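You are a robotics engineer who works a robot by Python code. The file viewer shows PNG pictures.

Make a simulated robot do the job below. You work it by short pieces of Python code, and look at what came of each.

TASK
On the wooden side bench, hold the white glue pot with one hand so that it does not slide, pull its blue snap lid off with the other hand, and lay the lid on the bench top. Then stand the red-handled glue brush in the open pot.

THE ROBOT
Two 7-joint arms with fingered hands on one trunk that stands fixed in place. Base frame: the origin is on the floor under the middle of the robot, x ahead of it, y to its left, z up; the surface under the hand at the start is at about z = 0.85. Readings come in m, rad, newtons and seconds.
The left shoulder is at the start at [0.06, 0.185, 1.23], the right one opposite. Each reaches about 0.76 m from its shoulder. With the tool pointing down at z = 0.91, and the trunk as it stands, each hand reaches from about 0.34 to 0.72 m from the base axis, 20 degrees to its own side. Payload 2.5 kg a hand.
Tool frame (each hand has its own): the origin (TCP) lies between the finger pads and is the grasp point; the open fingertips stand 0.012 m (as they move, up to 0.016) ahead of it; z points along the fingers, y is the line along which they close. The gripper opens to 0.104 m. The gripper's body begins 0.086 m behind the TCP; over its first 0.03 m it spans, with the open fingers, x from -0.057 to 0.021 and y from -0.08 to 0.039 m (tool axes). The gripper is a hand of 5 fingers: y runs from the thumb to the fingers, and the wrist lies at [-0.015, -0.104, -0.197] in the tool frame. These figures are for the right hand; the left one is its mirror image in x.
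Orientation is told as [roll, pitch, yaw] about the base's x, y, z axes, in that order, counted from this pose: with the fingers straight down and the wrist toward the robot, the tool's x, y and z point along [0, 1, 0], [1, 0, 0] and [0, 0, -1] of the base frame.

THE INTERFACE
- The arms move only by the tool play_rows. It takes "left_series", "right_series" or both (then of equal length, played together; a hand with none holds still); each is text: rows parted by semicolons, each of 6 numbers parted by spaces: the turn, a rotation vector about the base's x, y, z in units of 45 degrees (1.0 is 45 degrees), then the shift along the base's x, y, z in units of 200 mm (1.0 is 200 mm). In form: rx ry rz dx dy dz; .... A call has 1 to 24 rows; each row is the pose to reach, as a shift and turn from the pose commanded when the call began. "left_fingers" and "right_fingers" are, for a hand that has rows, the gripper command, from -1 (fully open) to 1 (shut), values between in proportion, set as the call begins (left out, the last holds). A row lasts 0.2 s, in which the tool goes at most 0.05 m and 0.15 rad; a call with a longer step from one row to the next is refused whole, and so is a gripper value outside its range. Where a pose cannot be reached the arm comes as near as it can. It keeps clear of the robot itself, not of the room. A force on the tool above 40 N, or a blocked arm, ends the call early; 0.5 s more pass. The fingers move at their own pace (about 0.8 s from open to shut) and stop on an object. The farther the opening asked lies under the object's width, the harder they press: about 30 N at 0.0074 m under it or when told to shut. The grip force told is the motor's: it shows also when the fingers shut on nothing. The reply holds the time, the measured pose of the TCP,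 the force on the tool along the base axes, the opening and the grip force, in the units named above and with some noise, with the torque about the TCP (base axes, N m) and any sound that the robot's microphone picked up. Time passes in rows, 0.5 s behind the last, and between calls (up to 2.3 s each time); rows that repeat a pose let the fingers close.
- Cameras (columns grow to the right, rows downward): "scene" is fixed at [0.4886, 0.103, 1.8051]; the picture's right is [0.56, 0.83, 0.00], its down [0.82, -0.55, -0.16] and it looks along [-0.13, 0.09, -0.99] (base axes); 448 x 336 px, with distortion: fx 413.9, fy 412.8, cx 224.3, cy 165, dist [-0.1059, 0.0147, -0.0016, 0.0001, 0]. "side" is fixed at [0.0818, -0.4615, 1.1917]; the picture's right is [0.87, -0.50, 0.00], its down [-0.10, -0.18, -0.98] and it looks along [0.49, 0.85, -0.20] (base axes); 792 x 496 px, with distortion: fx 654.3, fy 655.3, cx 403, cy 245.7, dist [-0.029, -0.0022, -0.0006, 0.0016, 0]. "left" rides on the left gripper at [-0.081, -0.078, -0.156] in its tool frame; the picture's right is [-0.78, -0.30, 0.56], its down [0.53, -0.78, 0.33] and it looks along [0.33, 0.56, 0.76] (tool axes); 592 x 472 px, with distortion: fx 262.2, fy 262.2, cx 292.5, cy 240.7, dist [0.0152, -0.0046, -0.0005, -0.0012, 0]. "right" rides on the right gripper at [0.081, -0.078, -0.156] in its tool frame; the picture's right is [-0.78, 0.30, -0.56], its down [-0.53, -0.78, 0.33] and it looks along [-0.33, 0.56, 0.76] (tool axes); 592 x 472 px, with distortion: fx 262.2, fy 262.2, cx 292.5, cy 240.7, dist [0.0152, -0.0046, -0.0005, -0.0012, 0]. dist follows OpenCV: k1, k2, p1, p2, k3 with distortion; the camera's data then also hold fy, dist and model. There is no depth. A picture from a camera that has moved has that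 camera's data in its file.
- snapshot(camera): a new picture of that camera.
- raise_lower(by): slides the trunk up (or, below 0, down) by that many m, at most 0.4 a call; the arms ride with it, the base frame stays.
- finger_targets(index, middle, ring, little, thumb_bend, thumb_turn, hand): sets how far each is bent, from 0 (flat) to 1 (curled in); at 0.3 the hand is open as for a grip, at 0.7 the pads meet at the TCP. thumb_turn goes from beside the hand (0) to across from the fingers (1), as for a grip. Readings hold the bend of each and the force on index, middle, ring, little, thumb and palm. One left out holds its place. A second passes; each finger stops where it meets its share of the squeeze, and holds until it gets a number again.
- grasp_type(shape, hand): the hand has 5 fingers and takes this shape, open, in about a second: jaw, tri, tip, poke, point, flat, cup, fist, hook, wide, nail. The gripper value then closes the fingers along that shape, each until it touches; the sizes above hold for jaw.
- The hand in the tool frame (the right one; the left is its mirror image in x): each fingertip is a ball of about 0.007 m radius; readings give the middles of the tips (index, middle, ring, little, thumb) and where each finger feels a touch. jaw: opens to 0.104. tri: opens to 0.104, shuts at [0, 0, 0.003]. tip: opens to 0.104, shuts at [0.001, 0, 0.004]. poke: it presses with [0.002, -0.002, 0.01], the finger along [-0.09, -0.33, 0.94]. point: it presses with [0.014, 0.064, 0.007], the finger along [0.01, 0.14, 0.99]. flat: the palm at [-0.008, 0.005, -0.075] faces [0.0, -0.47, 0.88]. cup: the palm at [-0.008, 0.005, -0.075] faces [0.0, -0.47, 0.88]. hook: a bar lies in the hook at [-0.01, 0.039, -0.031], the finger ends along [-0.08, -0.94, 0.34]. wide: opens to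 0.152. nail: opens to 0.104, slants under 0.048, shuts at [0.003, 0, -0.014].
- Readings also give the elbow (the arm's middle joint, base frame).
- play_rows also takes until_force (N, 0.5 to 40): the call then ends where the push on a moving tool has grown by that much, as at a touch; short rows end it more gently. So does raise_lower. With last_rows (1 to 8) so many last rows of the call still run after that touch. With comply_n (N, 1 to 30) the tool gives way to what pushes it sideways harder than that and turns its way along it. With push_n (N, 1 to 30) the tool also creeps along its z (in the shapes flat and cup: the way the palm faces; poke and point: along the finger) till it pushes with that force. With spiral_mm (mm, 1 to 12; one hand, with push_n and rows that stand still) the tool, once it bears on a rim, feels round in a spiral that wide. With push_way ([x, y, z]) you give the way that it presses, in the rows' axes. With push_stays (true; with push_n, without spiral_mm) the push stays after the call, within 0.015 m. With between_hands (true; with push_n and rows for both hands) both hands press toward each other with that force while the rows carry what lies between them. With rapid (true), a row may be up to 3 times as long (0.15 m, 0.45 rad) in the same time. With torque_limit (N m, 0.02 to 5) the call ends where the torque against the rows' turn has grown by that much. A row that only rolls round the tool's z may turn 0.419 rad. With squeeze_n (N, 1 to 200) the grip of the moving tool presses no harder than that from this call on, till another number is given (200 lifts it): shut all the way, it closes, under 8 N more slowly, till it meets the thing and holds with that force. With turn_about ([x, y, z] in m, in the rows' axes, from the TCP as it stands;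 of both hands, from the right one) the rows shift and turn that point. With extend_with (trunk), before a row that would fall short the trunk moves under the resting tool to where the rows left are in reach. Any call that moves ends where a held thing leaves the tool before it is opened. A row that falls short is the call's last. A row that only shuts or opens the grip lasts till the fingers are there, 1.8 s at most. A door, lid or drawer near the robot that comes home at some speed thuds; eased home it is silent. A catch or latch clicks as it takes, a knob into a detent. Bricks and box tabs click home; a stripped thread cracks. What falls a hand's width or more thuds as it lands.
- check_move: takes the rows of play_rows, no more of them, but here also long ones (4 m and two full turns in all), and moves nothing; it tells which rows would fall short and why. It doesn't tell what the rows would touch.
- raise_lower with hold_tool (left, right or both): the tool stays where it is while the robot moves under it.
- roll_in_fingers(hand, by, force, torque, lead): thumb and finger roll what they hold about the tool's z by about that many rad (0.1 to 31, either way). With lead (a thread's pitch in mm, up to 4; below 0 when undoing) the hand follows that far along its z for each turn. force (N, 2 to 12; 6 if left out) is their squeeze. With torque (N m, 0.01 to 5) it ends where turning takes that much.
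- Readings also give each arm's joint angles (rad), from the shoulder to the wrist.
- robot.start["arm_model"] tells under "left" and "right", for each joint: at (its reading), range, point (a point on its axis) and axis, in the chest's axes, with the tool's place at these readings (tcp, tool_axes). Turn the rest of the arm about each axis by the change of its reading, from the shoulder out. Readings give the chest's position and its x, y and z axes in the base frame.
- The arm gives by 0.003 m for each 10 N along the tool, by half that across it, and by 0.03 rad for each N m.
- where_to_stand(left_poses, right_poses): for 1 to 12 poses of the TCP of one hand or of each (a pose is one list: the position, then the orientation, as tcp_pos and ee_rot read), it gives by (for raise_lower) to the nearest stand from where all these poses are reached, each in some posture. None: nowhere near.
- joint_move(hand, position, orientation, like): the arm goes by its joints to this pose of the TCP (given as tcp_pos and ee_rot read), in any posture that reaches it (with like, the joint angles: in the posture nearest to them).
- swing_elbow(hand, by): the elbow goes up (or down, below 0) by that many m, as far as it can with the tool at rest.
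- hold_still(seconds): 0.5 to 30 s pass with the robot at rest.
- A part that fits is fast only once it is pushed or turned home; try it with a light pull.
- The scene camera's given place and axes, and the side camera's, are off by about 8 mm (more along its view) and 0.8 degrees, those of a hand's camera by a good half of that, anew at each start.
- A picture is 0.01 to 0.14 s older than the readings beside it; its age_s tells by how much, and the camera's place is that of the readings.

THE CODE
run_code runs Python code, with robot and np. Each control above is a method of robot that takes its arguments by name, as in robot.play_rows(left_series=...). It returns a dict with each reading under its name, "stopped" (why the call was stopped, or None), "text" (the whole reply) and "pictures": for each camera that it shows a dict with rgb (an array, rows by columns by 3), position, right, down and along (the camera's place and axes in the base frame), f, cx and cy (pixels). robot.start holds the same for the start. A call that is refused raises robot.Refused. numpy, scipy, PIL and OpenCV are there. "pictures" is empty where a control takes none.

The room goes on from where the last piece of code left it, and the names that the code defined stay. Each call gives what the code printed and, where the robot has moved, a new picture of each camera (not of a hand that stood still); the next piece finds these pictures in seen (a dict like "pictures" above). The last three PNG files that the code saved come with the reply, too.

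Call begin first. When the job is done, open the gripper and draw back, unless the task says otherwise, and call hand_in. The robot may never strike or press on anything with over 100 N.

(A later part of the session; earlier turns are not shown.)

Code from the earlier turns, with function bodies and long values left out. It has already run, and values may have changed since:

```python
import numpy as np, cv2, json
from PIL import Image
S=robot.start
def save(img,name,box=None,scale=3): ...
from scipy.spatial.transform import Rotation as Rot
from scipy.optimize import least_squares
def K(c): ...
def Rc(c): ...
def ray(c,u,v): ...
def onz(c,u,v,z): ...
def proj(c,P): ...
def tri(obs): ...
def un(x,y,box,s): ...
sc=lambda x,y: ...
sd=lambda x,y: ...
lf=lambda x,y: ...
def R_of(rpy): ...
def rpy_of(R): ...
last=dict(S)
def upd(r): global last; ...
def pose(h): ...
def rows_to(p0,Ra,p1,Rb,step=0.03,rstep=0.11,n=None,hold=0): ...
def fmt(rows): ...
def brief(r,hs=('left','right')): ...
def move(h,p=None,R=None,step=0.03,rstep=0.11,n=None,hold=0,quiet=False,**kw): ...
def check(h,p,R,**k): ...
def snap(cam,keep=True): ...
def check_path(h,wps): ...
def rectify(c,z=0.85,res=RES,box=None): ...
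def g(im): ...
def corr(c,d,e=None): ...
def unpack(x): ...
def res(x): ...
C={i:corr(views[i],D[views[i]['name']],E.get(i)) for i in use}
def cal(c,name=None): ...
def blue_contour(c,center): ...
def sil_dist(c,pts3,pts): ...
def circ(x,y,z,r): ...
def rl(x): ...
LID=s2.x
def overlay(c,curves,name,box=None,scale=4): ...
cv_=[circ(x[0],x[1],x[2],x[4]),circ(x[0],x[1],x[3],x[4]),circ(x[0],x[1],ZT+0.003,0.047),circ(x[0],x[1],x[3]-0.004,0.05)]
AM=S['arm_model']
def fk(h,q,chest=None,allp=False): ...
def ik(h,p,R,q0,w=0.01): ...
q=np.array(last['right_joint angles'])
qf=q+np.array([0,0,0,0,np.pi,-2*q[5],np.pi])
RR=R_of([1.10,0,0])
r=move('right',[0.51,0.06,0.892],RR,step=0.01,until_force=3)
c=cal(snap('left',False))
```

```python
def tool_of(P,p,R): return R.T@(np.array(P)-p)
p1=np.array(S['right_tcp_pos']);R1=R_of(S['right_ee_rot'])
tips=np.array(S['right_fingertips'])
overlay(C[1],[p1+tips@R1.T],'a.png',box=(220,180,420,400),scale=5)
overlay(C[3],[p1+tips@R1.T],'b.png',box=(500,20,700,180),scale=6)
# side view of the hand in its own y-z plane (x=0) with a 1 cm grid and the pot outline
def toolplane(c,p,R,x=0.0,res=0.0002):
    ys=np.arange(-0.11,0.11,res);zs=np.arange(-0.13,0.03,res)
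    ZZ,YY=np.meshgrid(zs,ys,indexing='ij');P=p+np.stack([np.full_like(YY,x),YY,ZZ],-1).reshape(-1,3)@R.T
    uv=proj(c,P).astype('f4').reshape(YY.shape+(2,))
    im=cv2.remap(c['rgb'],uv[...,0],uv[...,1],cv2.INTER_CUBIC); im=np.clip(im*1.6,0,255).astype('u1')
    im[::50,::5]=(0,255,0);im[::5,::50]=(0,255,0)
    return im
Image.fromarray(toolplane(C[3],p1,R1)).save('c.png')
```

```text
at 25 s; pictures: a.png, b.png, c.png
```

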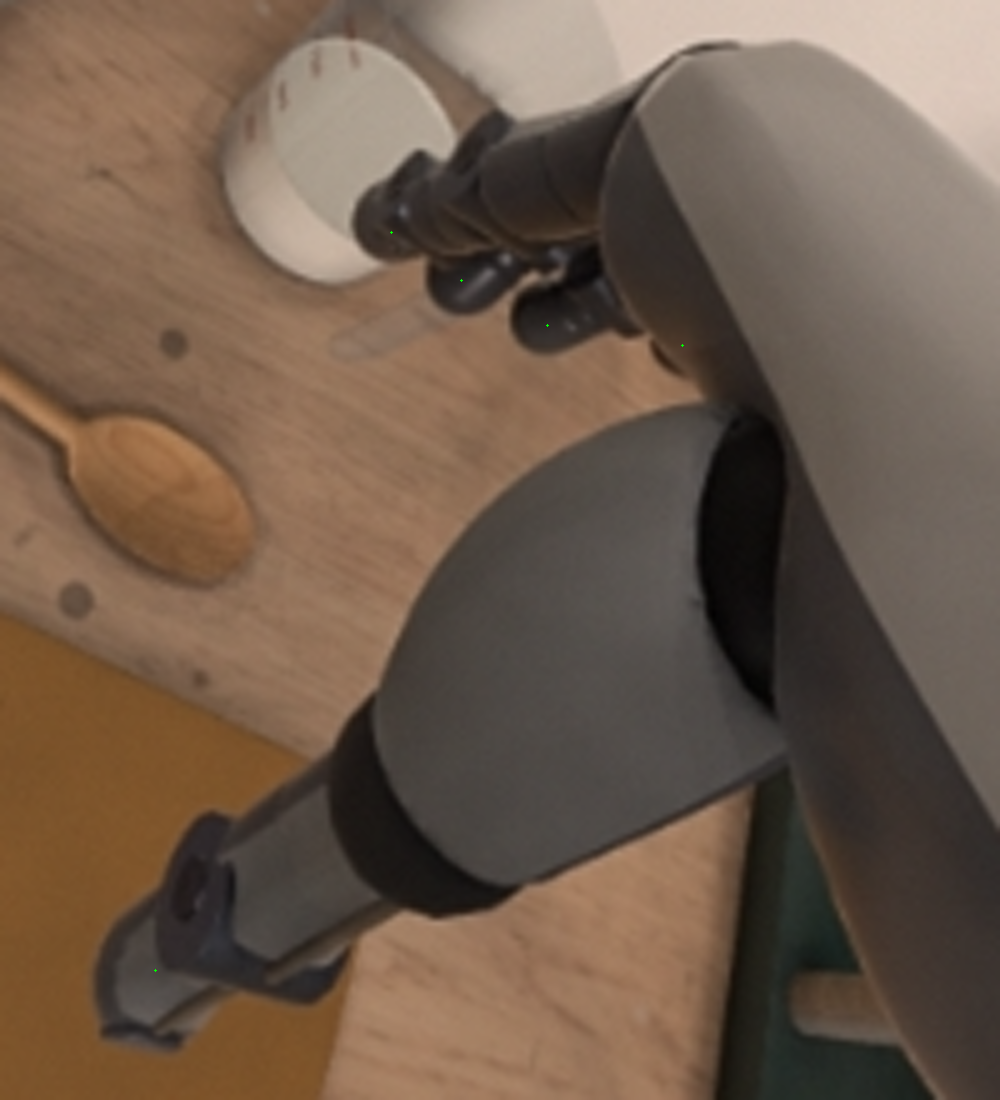

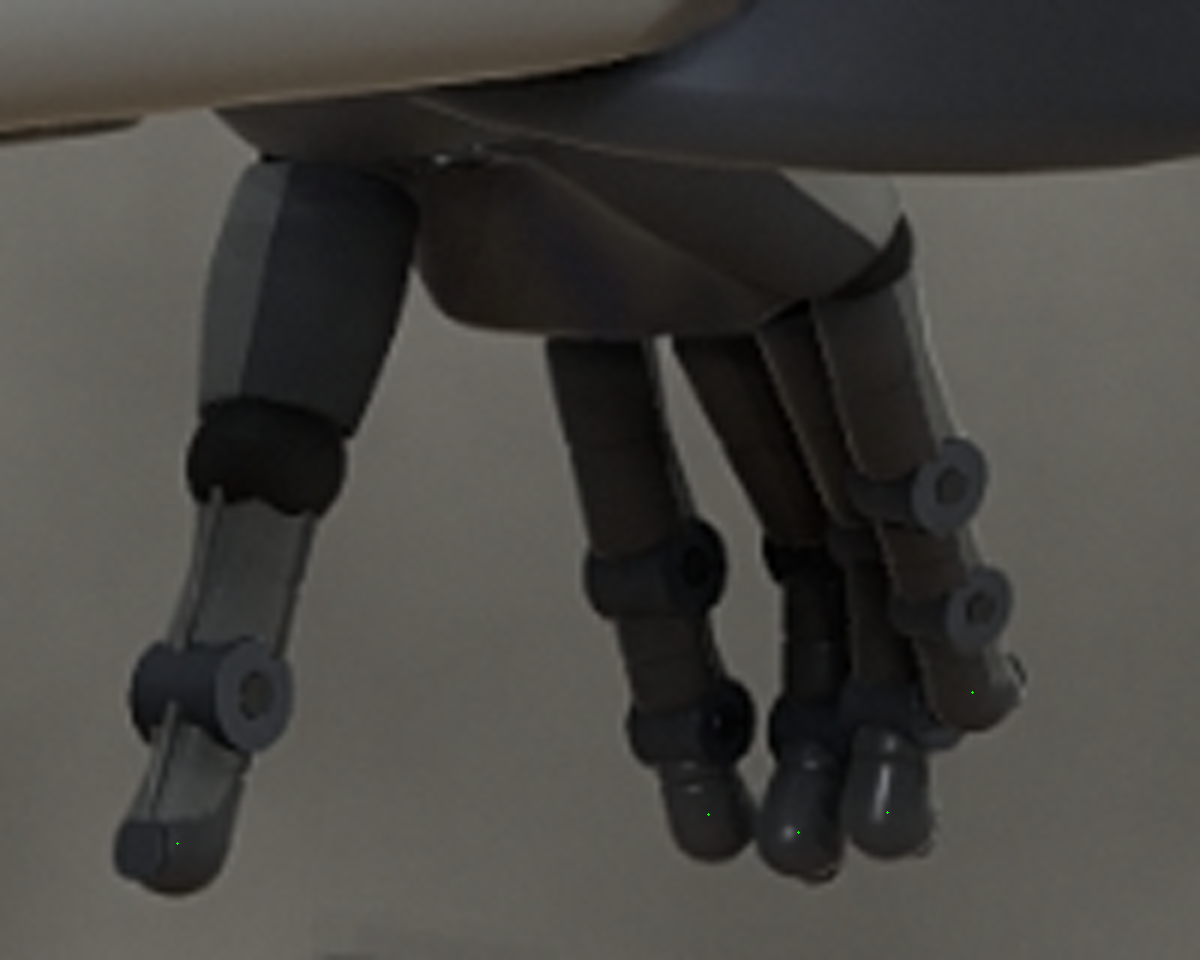

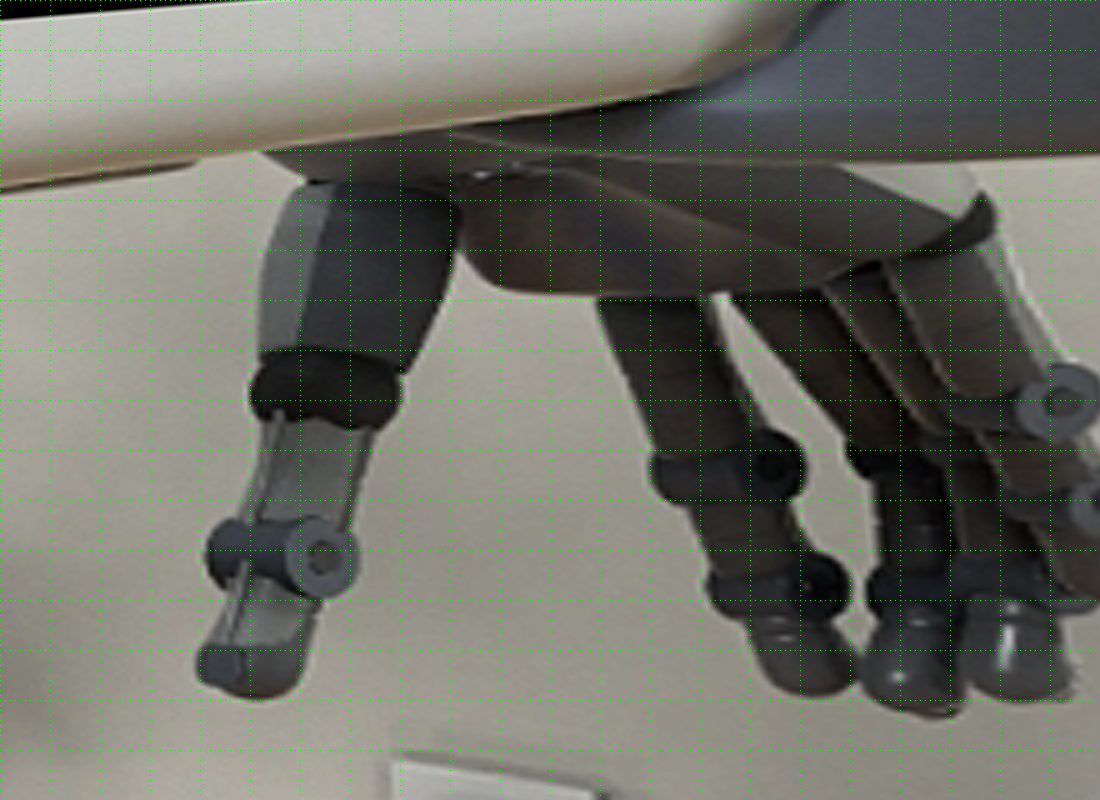

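```python
r=move('right',[0.510,0.084,0.8905],RR,step=0.006,until_force=2.5)
r=move('right',n=1,hold=3,right_fingers=-0.55)
r=move('right',n=1,hold=7,right_fingers=1,squeeze_n=7)
print(r['text'][r['text'].find('right_shape'):])
c=cal(snap('left',False)); save(c['rgb'],'a.png',box=(320,130,520,290),scale=6)
c=cal(snap('right',False)); overlay(c,cv_[:3],'b.png',box=(130,150,420,420),scale=4)
```

```text
t 25.9 stopped: None
  right p [0.5087, 0.0855, 0.8914] rpy [1.1, 0.001, 0.0] F [-0.7, 0.1, -0.2] T [0.01, -0.03, 0.01] gap 0.152 grip 0.1 ff [0.0, 0.0, 0.0, 0.1, 0.0, 0.0]
t 27.7 stopped: None
  right p [0.5086, 0.0853, 0.8913] rpy [1.1, 0.001, 0.0] F [0.4, 0.2, 0.6] T [-0.01, 0.01, 0.01] gap 0.1173 grip 0.0 ff [0.1, 0.1, 0.0, 0.0, 0.0, 0.0]
t 30.1 stopped: None
  right p [0.5083, 0.0852, 0.8914] rpy [1.1, 0.001, 0.002] F [-0.4, -1.2, 0.6] T [0.06, 0.07, -0.02] gap 0.0954 grip 6.7 ff [8.7, 3.3, 0.2, 0.0, 12.1, 0.1]
right_shape: wide
right_bend: [0.34, 0.41, 0.44, 0.45, 0.22, 0.97]
right_finger forces: [8.7, 3.3, 0.2, 0.0, 12.1, 0.1]
right_fingertips: [[0.0053, 0.0518, 0.0046], [-0.0117, 0.0434, 0.0041], [-0.0269, 0.0412, 0.0006], [-0.0416, 0.0412, -0.0117], [0.001, -0.0622, 0.0009]]
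right_touch: [[0.0083, 0.0377, -0.0159], [-0.0107, 0.0389, 0.0044], -, -, [0.0043, -0.0457, -0.024]]
right_joint angles: [0.606, 0.372, -1.049, 1.321, -2.032, 0.223, -2.292]
right_elbow: [0.2133, -0.2666, 1.0253]
right joints allow a turn about the tool's z of: [1.92, 0.0]
trunk travel left (down, up): [-0.625, 0.315]
chest position: [0.0005, -0.0004, 1.2304]
chest axes: [[1.0, 0.0, 0.0], [0.0, 1.0, 0.0001], [0.0, -0.0001, 1.0]]
at 30 s; pictures: scene, right, side, a.png, b.png
```

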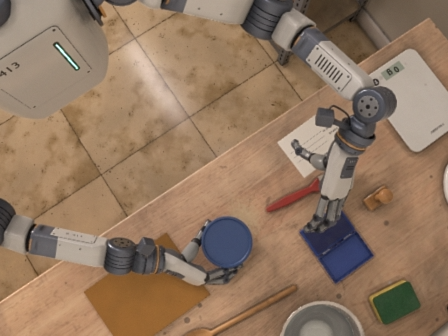

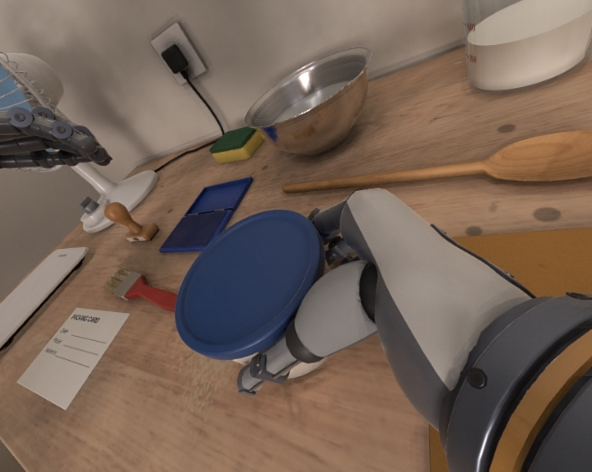

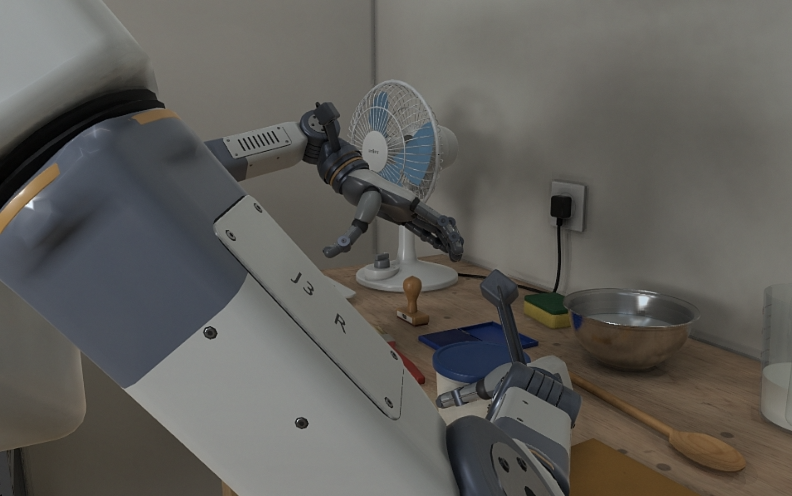

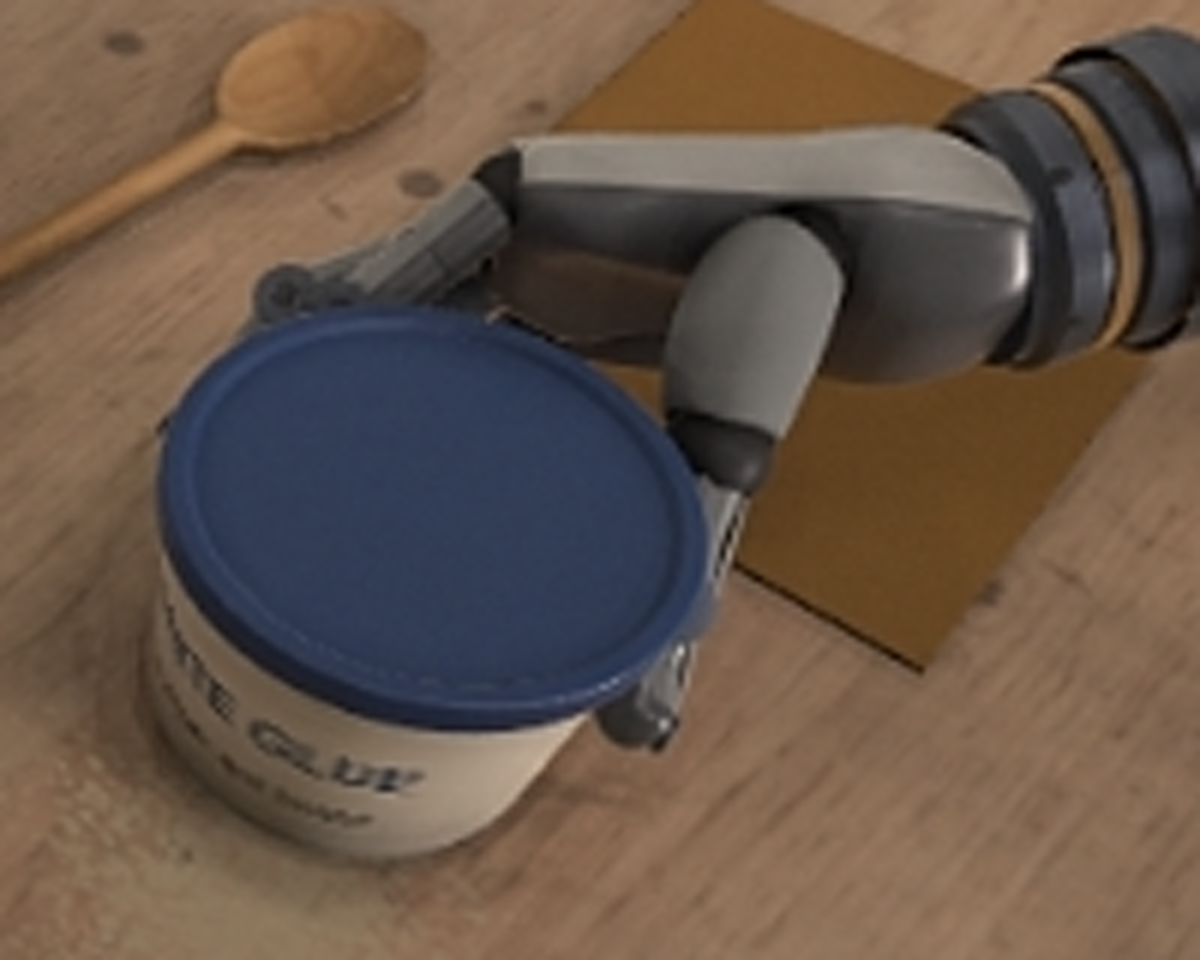

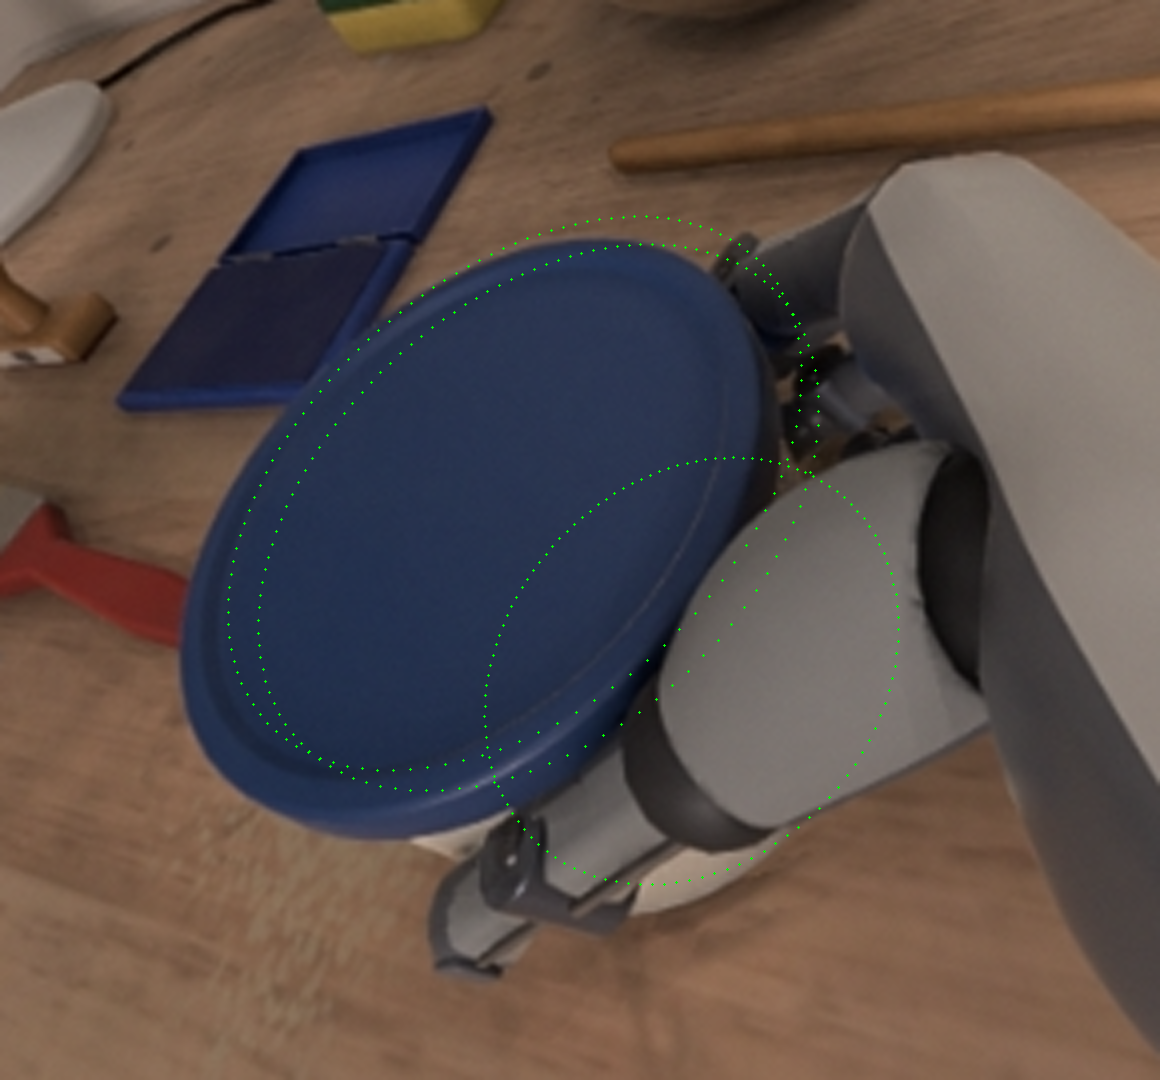

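```python
def fit_lid(cs,x0,free_z=False):
    cons=[blue_contour(c,[x0[0],x0[1],0.925]) for c in cs]
    def f(x): return np.concatenate([sil_dist(c,np.r_[circ(x[0],x[1],LID[2]+(x[2] if free_z else 0),LID[4]),circ(x[0],x[1],LID[3]+(x[2] if free_z else 0),LID[4])],k) for c,k in zip(cs,cons)])
    s=least_squares(f,[x0[0],x0[1],0],loss='cauchy',f_scale=0.7,x_scale=0.01); return s.x,np.median(np.abs(s.fun))
cl,cr,cs_=[cal(snap(n,False)) for n in('left','right','scene')]
for cc in ([cl],[cr],[cs_],[cl,cr,cs_]): print(fit_lid(cc,[0.503,0.094],len(cc)>1))
def touches(h):
    p,R=pose(h); t=last.get(h+'_touch')
    return [None if (x is None or isinstance(x,str)) else p+R@np.array(x) for x in t]
print(last['right_touch']); print(touches('right'))
save(cs_['rgb'],'a.png',box=(150,200,270,300),scale=10)
```

```text
(array([0.501 , 0.0956, 0.    ]), np.float64(0.49307854954474806))
(array([0.5028, 0.0961, 0.    ]), np.float64(3.0096222368539998))
(array([0.5026, 0.0956, 0.    ]), np.float64(0.2635469388109186))
(array([0.5026, 0.0952, 0.0009]), np.float64(1.0106376892755975))
[[0.0083, 0.0377, -0.0159], [-0.0107, 0.0389, 0.0044], None, None, [0.0043, -0.0457, -0.024]]
[array([0.546 , 0.0749, 0.906 ]), array([0.5472, 0.0843, 0.8798]), None, None, array([0.4627, 0.0657, 0.9062])]
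at 30 s; pictures: a.png
```

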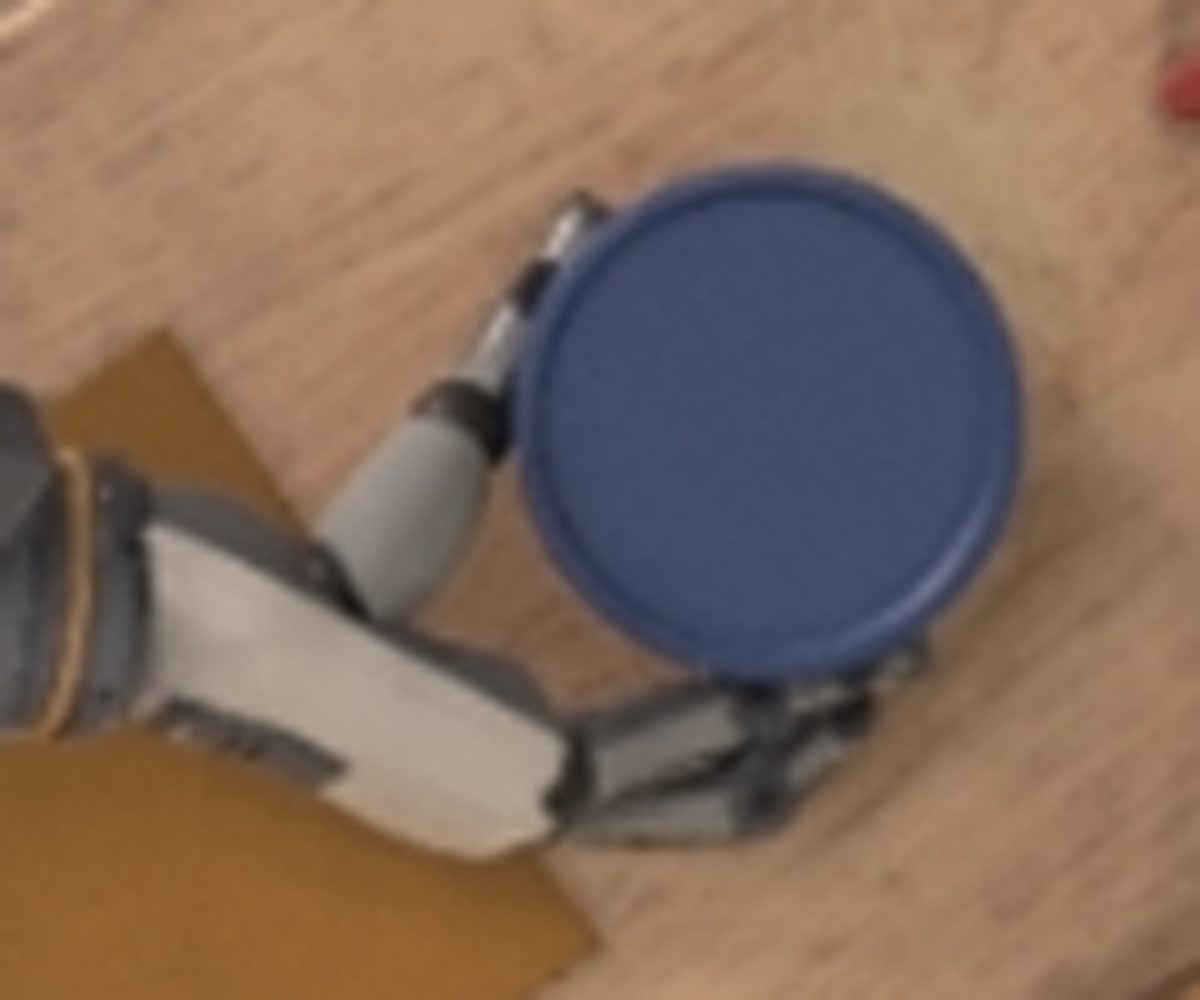

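```python
r=move('right',n=1,hold=3,right_fingers=-0.9)
RR=R_of([1.10,-0.2,0])
check_path('right',[([0.501,0.09,0.888],R_of([1.1,-0.1,0])),([0.501,0.097,0.8835],RR)])
p,R=np.array([0.501,0.097,0.8835]),RR
for t in ([[0.0067, 0.0543, 0.0039], [-0.011, 0.0565, 0.0043], [-0.0281, 0.0562, -0.0005], [-0.0416, 0.035, -0.0117], [-0.0005, -0.0562, 0.0032]],[[0.003,-0.045,-0.052],[-0.015,-0.104,-0.197],[-0.058,0,-0.09],[-0.058,-0.04,-0.129]]):
    print(p+np.array(t)@R.T)
```

```text
t 31.9 stopped: None
  right p [0.5085, 0.0854, 0.8913] rpy [1.101, 0.0, 0.002] F [-1.3, 0.1, -0.3] T [0.0, 0.05, 0.0] gap 0.1438 grip 0.0 ff [0.0, 0.0, 0.1, 0.0, 0.0, 0.1]
every row is in reach
right fingertips at the last pose, as now bent (base frame): [[0.577, 0.09, 0.909], [0.58, 0.083, 0.894], [0.584, 0.071, 0.881], [0.578, 0.048, 0.873], [0.422, 0.087, 0.873]]
[[0.5534 0.1035 0.8984]
 [0.5587 0.0958 0.8832]
 [0.561  0.0838 0.8703]
 [0.5416 0.0677 0.8593]
 [0.4463 0.0996 0.8705]]
[[ 0.4517  0.052   0.9003]
 [ 0.384  -0.0854  0.9373]
 [ 0.5032 -0.0095  0.8729]
 [ 0.4604 -0.0443  0.8822]]
at 32 s; pictures: scene, right, side
```

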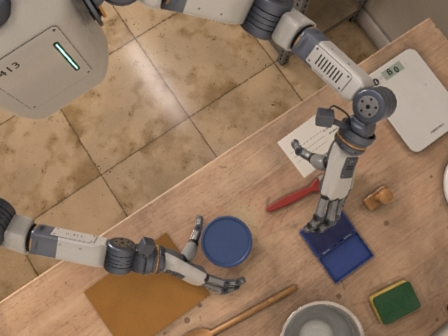

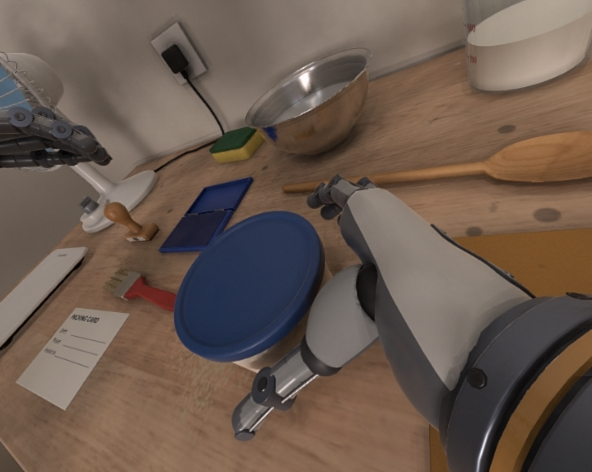

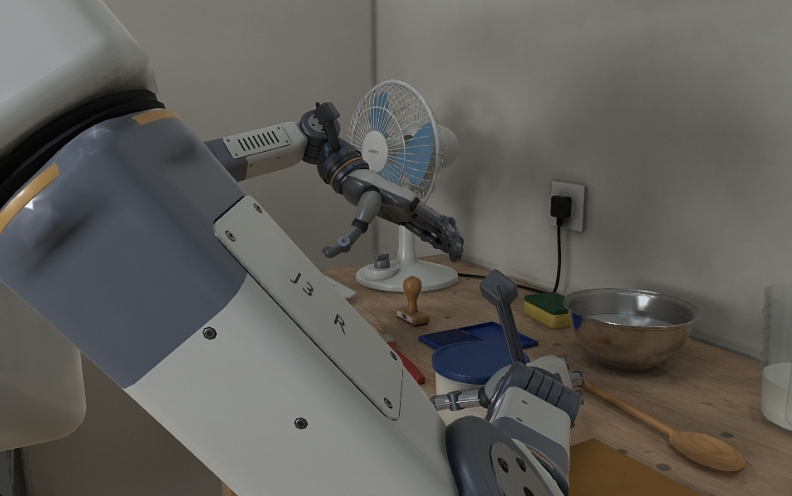

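```python
r=move('right',[0.503,0.088,0.888],RR,step=0.004,rstep=0.04,until_force=2.5)
r=move('right',[0.5015,0.097,0.886],RR,step=0.003,until_force=2)
print(r['right_bend'],r['right_joint angles'],r['right_elbow'])
cs_=cal(snap('scene',False));save(cs_['rgb'],'a.png',box=(150,200,270,300),scale=8);print(fit_lid([cs_],[0.503,0.094]))
c=cal(snap('left',False)); save(c['rgb'],'b.png',box=(320,130,520,290),scale=5)
```

```text
t 33.6 stopped: None
  right p [0.5036, 0.0875, 0.8886] rpy [1.1, -0.2, 0.004] F [0.3, 0.8, 0.5] T [0.0, 0.01, 0.02] gap 0.1438 grip 0.1 ff [0.0, 0.1, 0.0, 0.0, 0.0, 0.0]
t 34.8 stopped: None
  right p [0.5015, 0.0965, 0.8854] rpy [1.099, -0.199, -0.004] F [0.1, -0.4, 0.9] T [-0.02, -0.02, -0.01] gap 0.1438 grip 0.0 ff [0.0, 0.0, 0.0, 0.0, 0.0, 0.0]
[0.18, 0.18, 0.16, 0.07, 0.0, 1.0] [0.543, 0.339, -1.073, 1.295, -2.096, 0.014, -2.423] [0.2029, -0.2577, 1.0155]
(array([0.5013, 0.0964, 0.    ]), np.float64(0.2466870638207439))
at 35 s; pictures: scene, right, side, a.png, b.png
```

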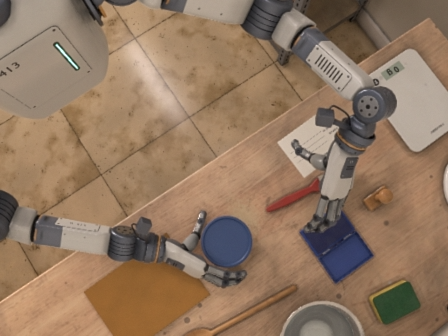

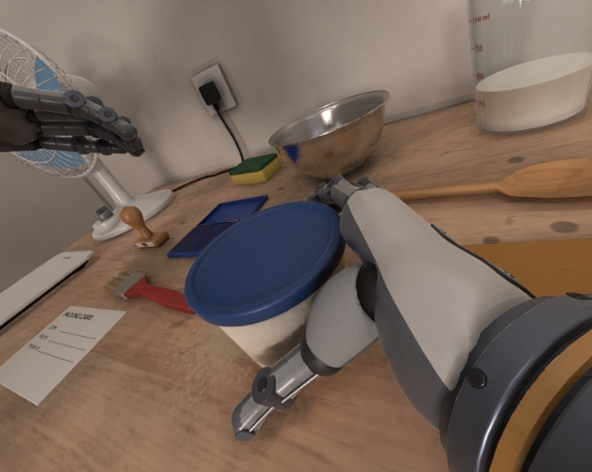

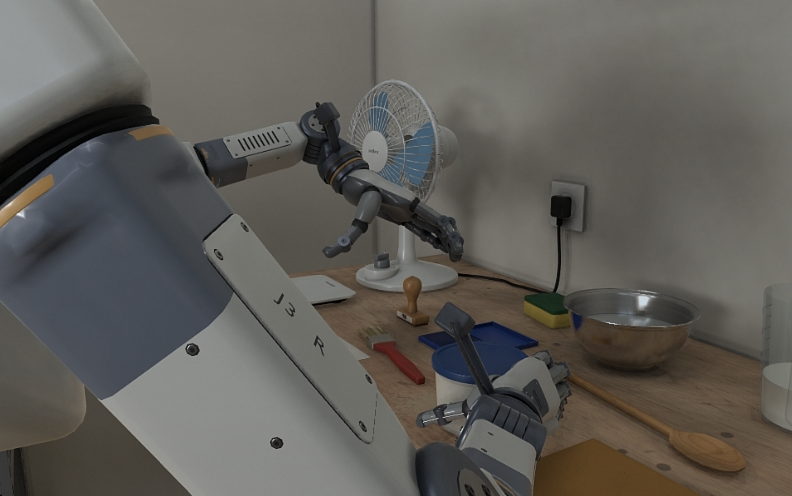

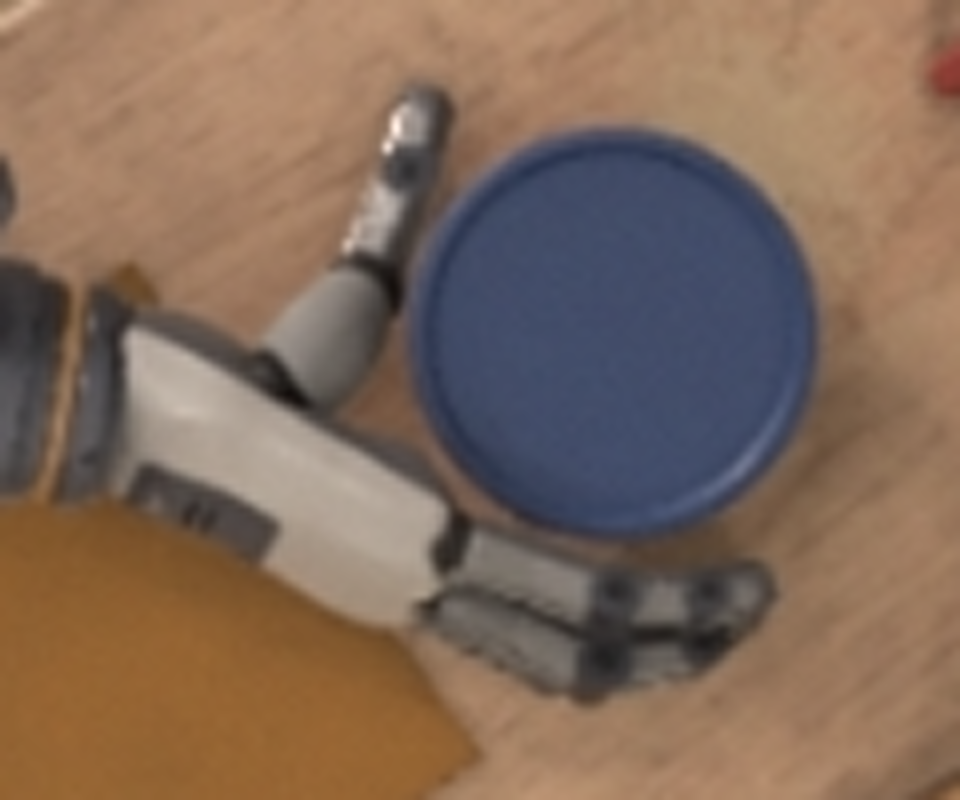

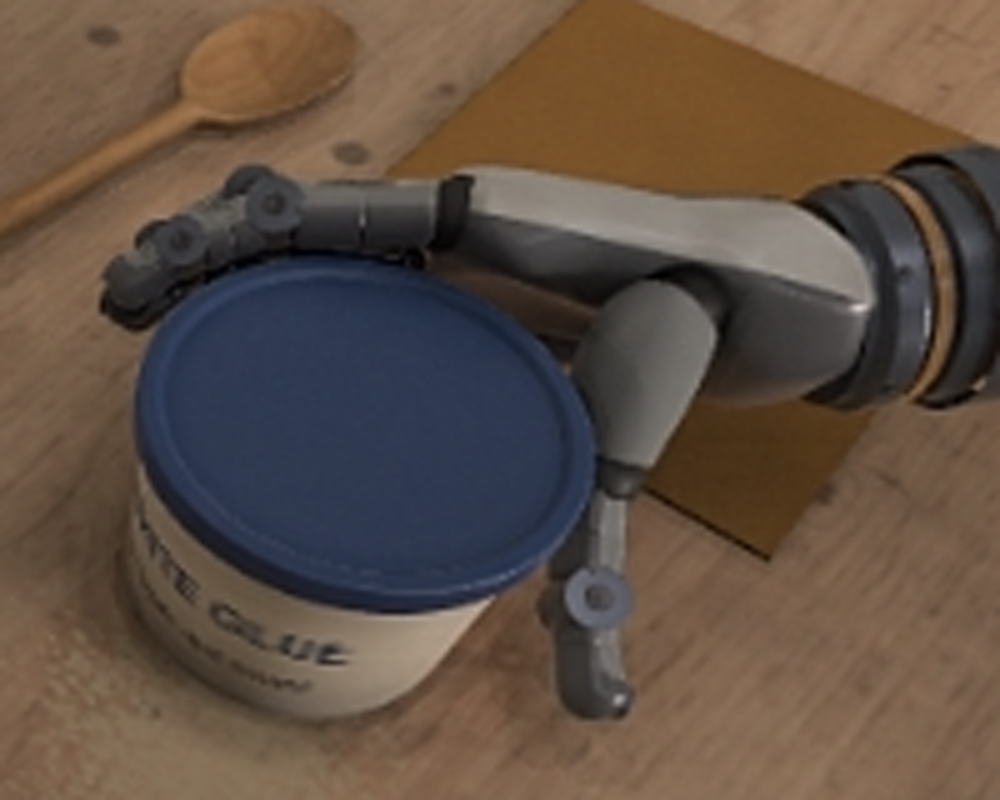

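```python
def fing(h):
    p,R=pose(h)
    print(h,'bend',last[h+'_bend'],'ff',last[h+'_finger forces'],'grip',last[h+'_grip_force'])
    print(' tips',np.round(p+np.array(last[h+'_fingertips'])@R.T,4).tolist())
    if last.get(h+'_touch'): print(' touch',[None if t is None else np.round(t,4).tolist() for t in touches(h)])
def upd(r):
    global last
    for h in('left','right'):
        if h+'_tcp_pos' in r: last.pop(h+'_touch',None)
    last.update({k:v for k,v in r.items() if k!='pictures'}); return r
r=upd(robot.finger_targets(hand='right',index=0.08,middle=0.28,ring=0.28,little=0.25,thumb_bend=0.12));fing('right')
r=upd(robot.finger_targets(hand='right',middle=0.7,ring=0.7,little=0.7,thumb_bend=0.7));brief(r,('right',));fing('right')
cs_=cal(snap('scene',False));save(cs_['rgb'],'a.png',box=(150,200,270,300),scale=8);print(fit_lid([cs_],[0.503,0.094]))
c=cal(snap('left',False)); save(c['rgb'],'b.png',box=(320,130,520,290),scale=5)
```

```text
right bend [0.16, 0.21, 0.2, 0.19, 0.09, 1.0] ff [0.0, 0.0, 0.1, 0.0, 0.0, 0.0] grip 0.2
 tips [[0.5777, 0.0903, 0.9144], [0.5784, 0.0874, 0.8925], [0.5796, 0.0768, 0.8776], [0.5706, 0.0529, 0.8691], [0.4335, 0.0839, 0.8611]]
t 37.3 stopped: None
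  right p [0.5012, 0.0963, 0.8853] rpy [1.099, -0.198, -0.004] F [-1.6, -0.4, 0.6] T [-0.05, 0.05, -0.02] gap 0.1314 grip 0.4 ff [0.0, 0.0, 0.0, 0.0, 1.1, 0.0]
right bend [0.1, 0.29, 0.33, 0.36, 0.29, 1.0] ff [0.0, 0.0, 0.0, 0.0, 1.1, 0.0] grip 0.4
 tips [[0.5831, 0.0882, 0.9171], [0.5638, 0.092, 0.8831], [0.562, 0.0804, 0.8663], [0.5586, 0.059, 0.8586], [0.4476, 0.0893, 0.8586]]
 touch [None, None, None, None, [0.4501, 0.085, 0.8608]]
(array([0.5015, 0.096 , 0.    ]), np.float64(0.22574460877706315))
at 37 s; pictures: scene, right, side, a.png, b.png
```

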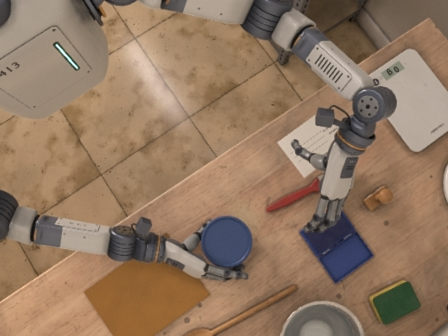

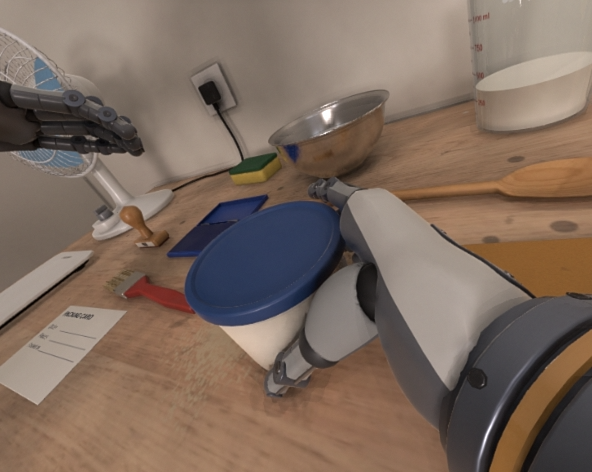

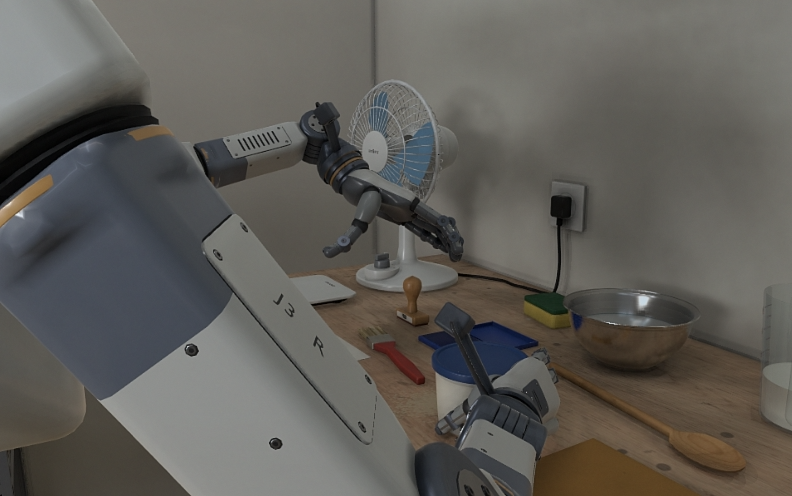

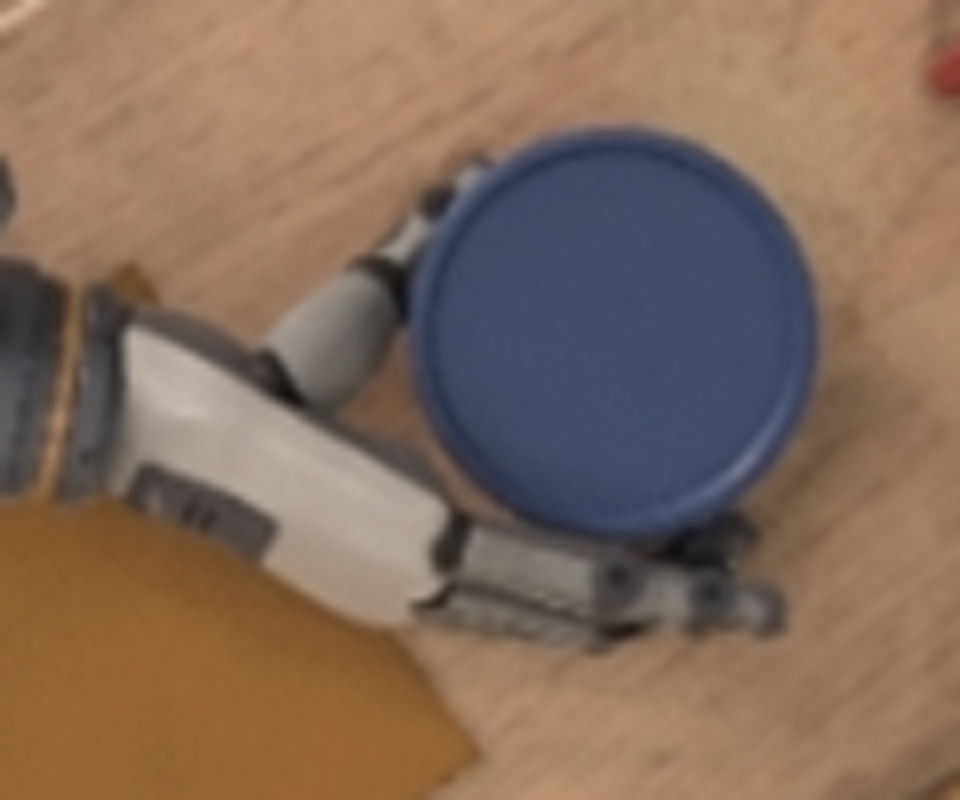

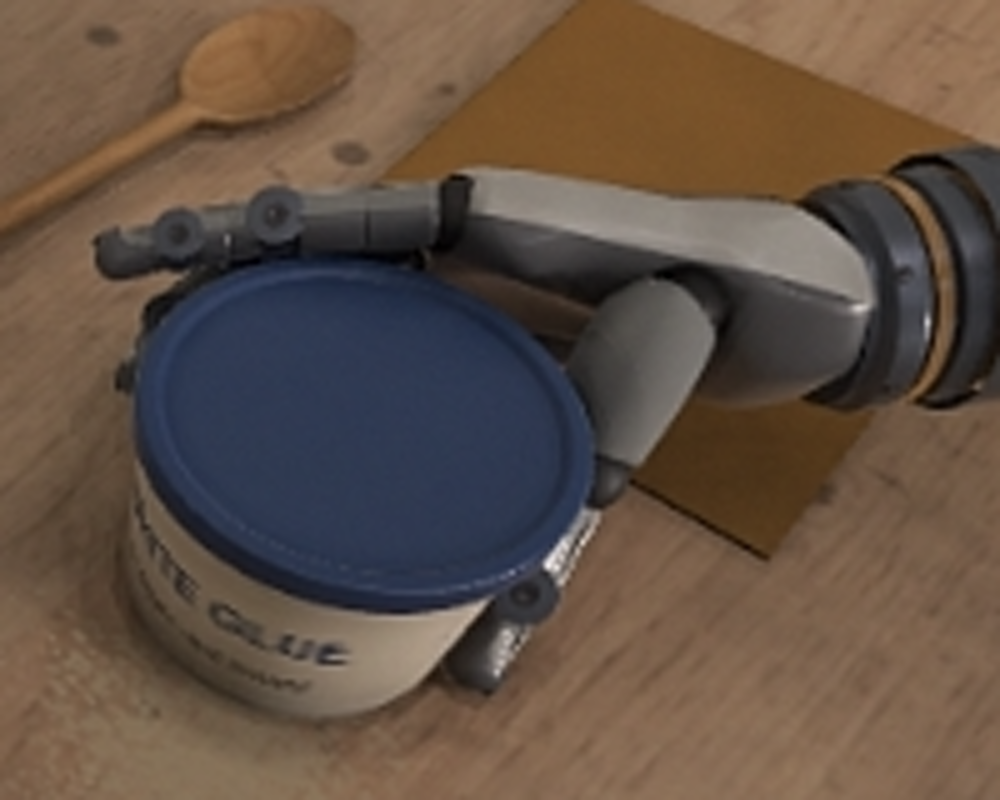

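```python
r=upd(robot.hold_still(seconds=0.5));brief(r,('right',));fing('right');print(r['right_fingertips'])
cs_=cal(snap('scene',False));print(fit_lid([cs_],[0.503,0.094]))
```

```text
t 37.8 stopped: None
  right p [0.5021, 0.0974, 0.8857] rpy [1.101, -0.201, -0.008] F [-0.3, -0.4, 0.1] T [-0.06, -0.1, 0.05] gap 0.1312 grip 0.9 ff [0.1, 0.0, 0.0, 1.2, 0.7, 0.0]
right bend [0.09, 0.32, 0.38, 0.42, 0.34, 1.0] ff [0.1, 0.0, 0.0, 1.2, 0.7, 0.0] grip 0.9
 tips [[0.5839, 0.0889, 0.9178], [0.5601, 0.0946, 0.8827], [0.5557, 0.0825, 0.866], [0.5531, 0.0622, 0.8558], [0.449, 0.0902, 0.8593]]
 touch [None, None, None, [0.5555, 0.0636, 0.8495], [0.4566, 0.0849, 0.8662]]
[[0.0099, 0.0866, -0.0138], [-0.014, 0.0563, 0.0045], [-0.0333, 0.0487, 0.0007], [-0.051, 0.0443, -0.0131], [-0.0171, -0.0572, 0.0001]]
(array([0.5028, 0.096 , 0.    ]), np.float64(0.24497931649929683))
at 38 s; pictures: scene, side
```

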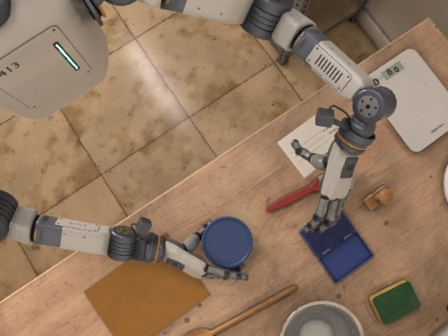

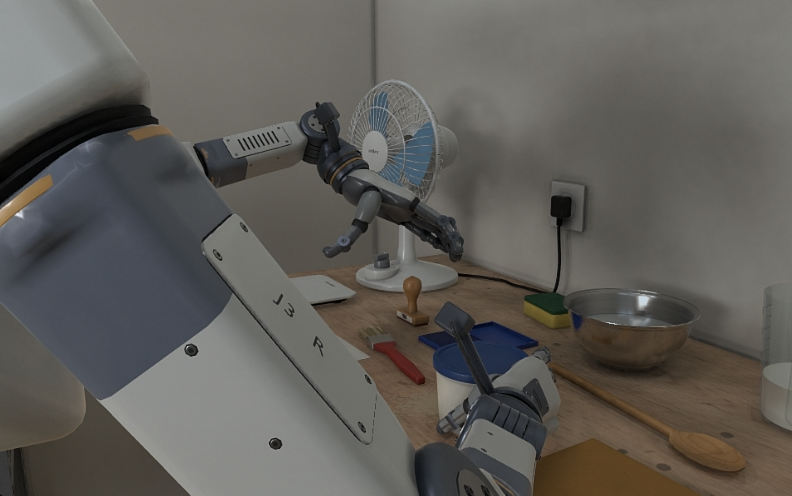

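```python
r=upd(robot.finger_targets(hand='right',index=0.05,middle=0.28,ring=0.3,little=0.15,thumb_bend=0.2));fing('right')
r=upd(robot.finger_targets(hand='right',thumb_turn=0.88));r=upd(robot.hold_still(seconds=0.5));brief(r,('right',));fing('right');print(r['right_fingertips'])
cs_=cal(snap('scene',False));save(cs_['rgb'],'a.png',box=(150,200,270,300),scale=8);print(fit_lid([cs_],[0.503,0.094]))
```

```text
right bend [0.05, 0.28, 0.34, 0.36, 0.19, 1.0] ff [0.0, 0.0, 0.1, 0.8, 1.8, 0.0] grip 1.6
 tips [[0.5866, 0.0858, 0.9211], [0.5649, 0.0963, 0.8862], [0.5584, 0.0843, 0.8653], [0.5561, 0.0597, 0.8557], [0.4433, 0.0881, 0.8585]]
 touch [None, None, None, [0.5572, 0.0604, 0.8492], [0.4383, 0.0888, 0.8488]]
t 41.0 stopped: None
  right p [0.5012, 0.0979, 0.8851] rpy [1.099, -0.201, -0.005] F [0.6, 0.3, 1.1] T [-0.03, -0.06, 0.01] gap 0.1423 grip 0.3 ff [0.1, 0.0, 0.0, 0.6, 0.0, 0.1]
right bend [0.05, 0.28, 0.31, 0.36, 0.26, 0.91] ff [0.1, 0.0, 0.0, 0.6, 0.0, 0.1] grip 0.3
 tips [[0.5867, 0.086, 0.9211], [0.5651, 0.0965, 0.8861], [0.564, 0.0842, 0.8664], [0.5575, 0.0597, 0.8552], [0.4355, 0.1025, 0.8791]]
 touch [None, None, None, [0.5567, 0.0607, 0.8499], None]
[[0.011, 0.091, -0.0185], [-0.011, 0.0628, 0.0044], [-0.0336, 0.0579, 0.0021], [-0.0534, 0.0494, -0.0153], [0.0084, -0.0656, 0.0005]]
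(array([0.5032, 0.0965, 0.    ]), np.float64(0.27727261222023003))
at 41 s; pictures: scene, right, side, a.png
```

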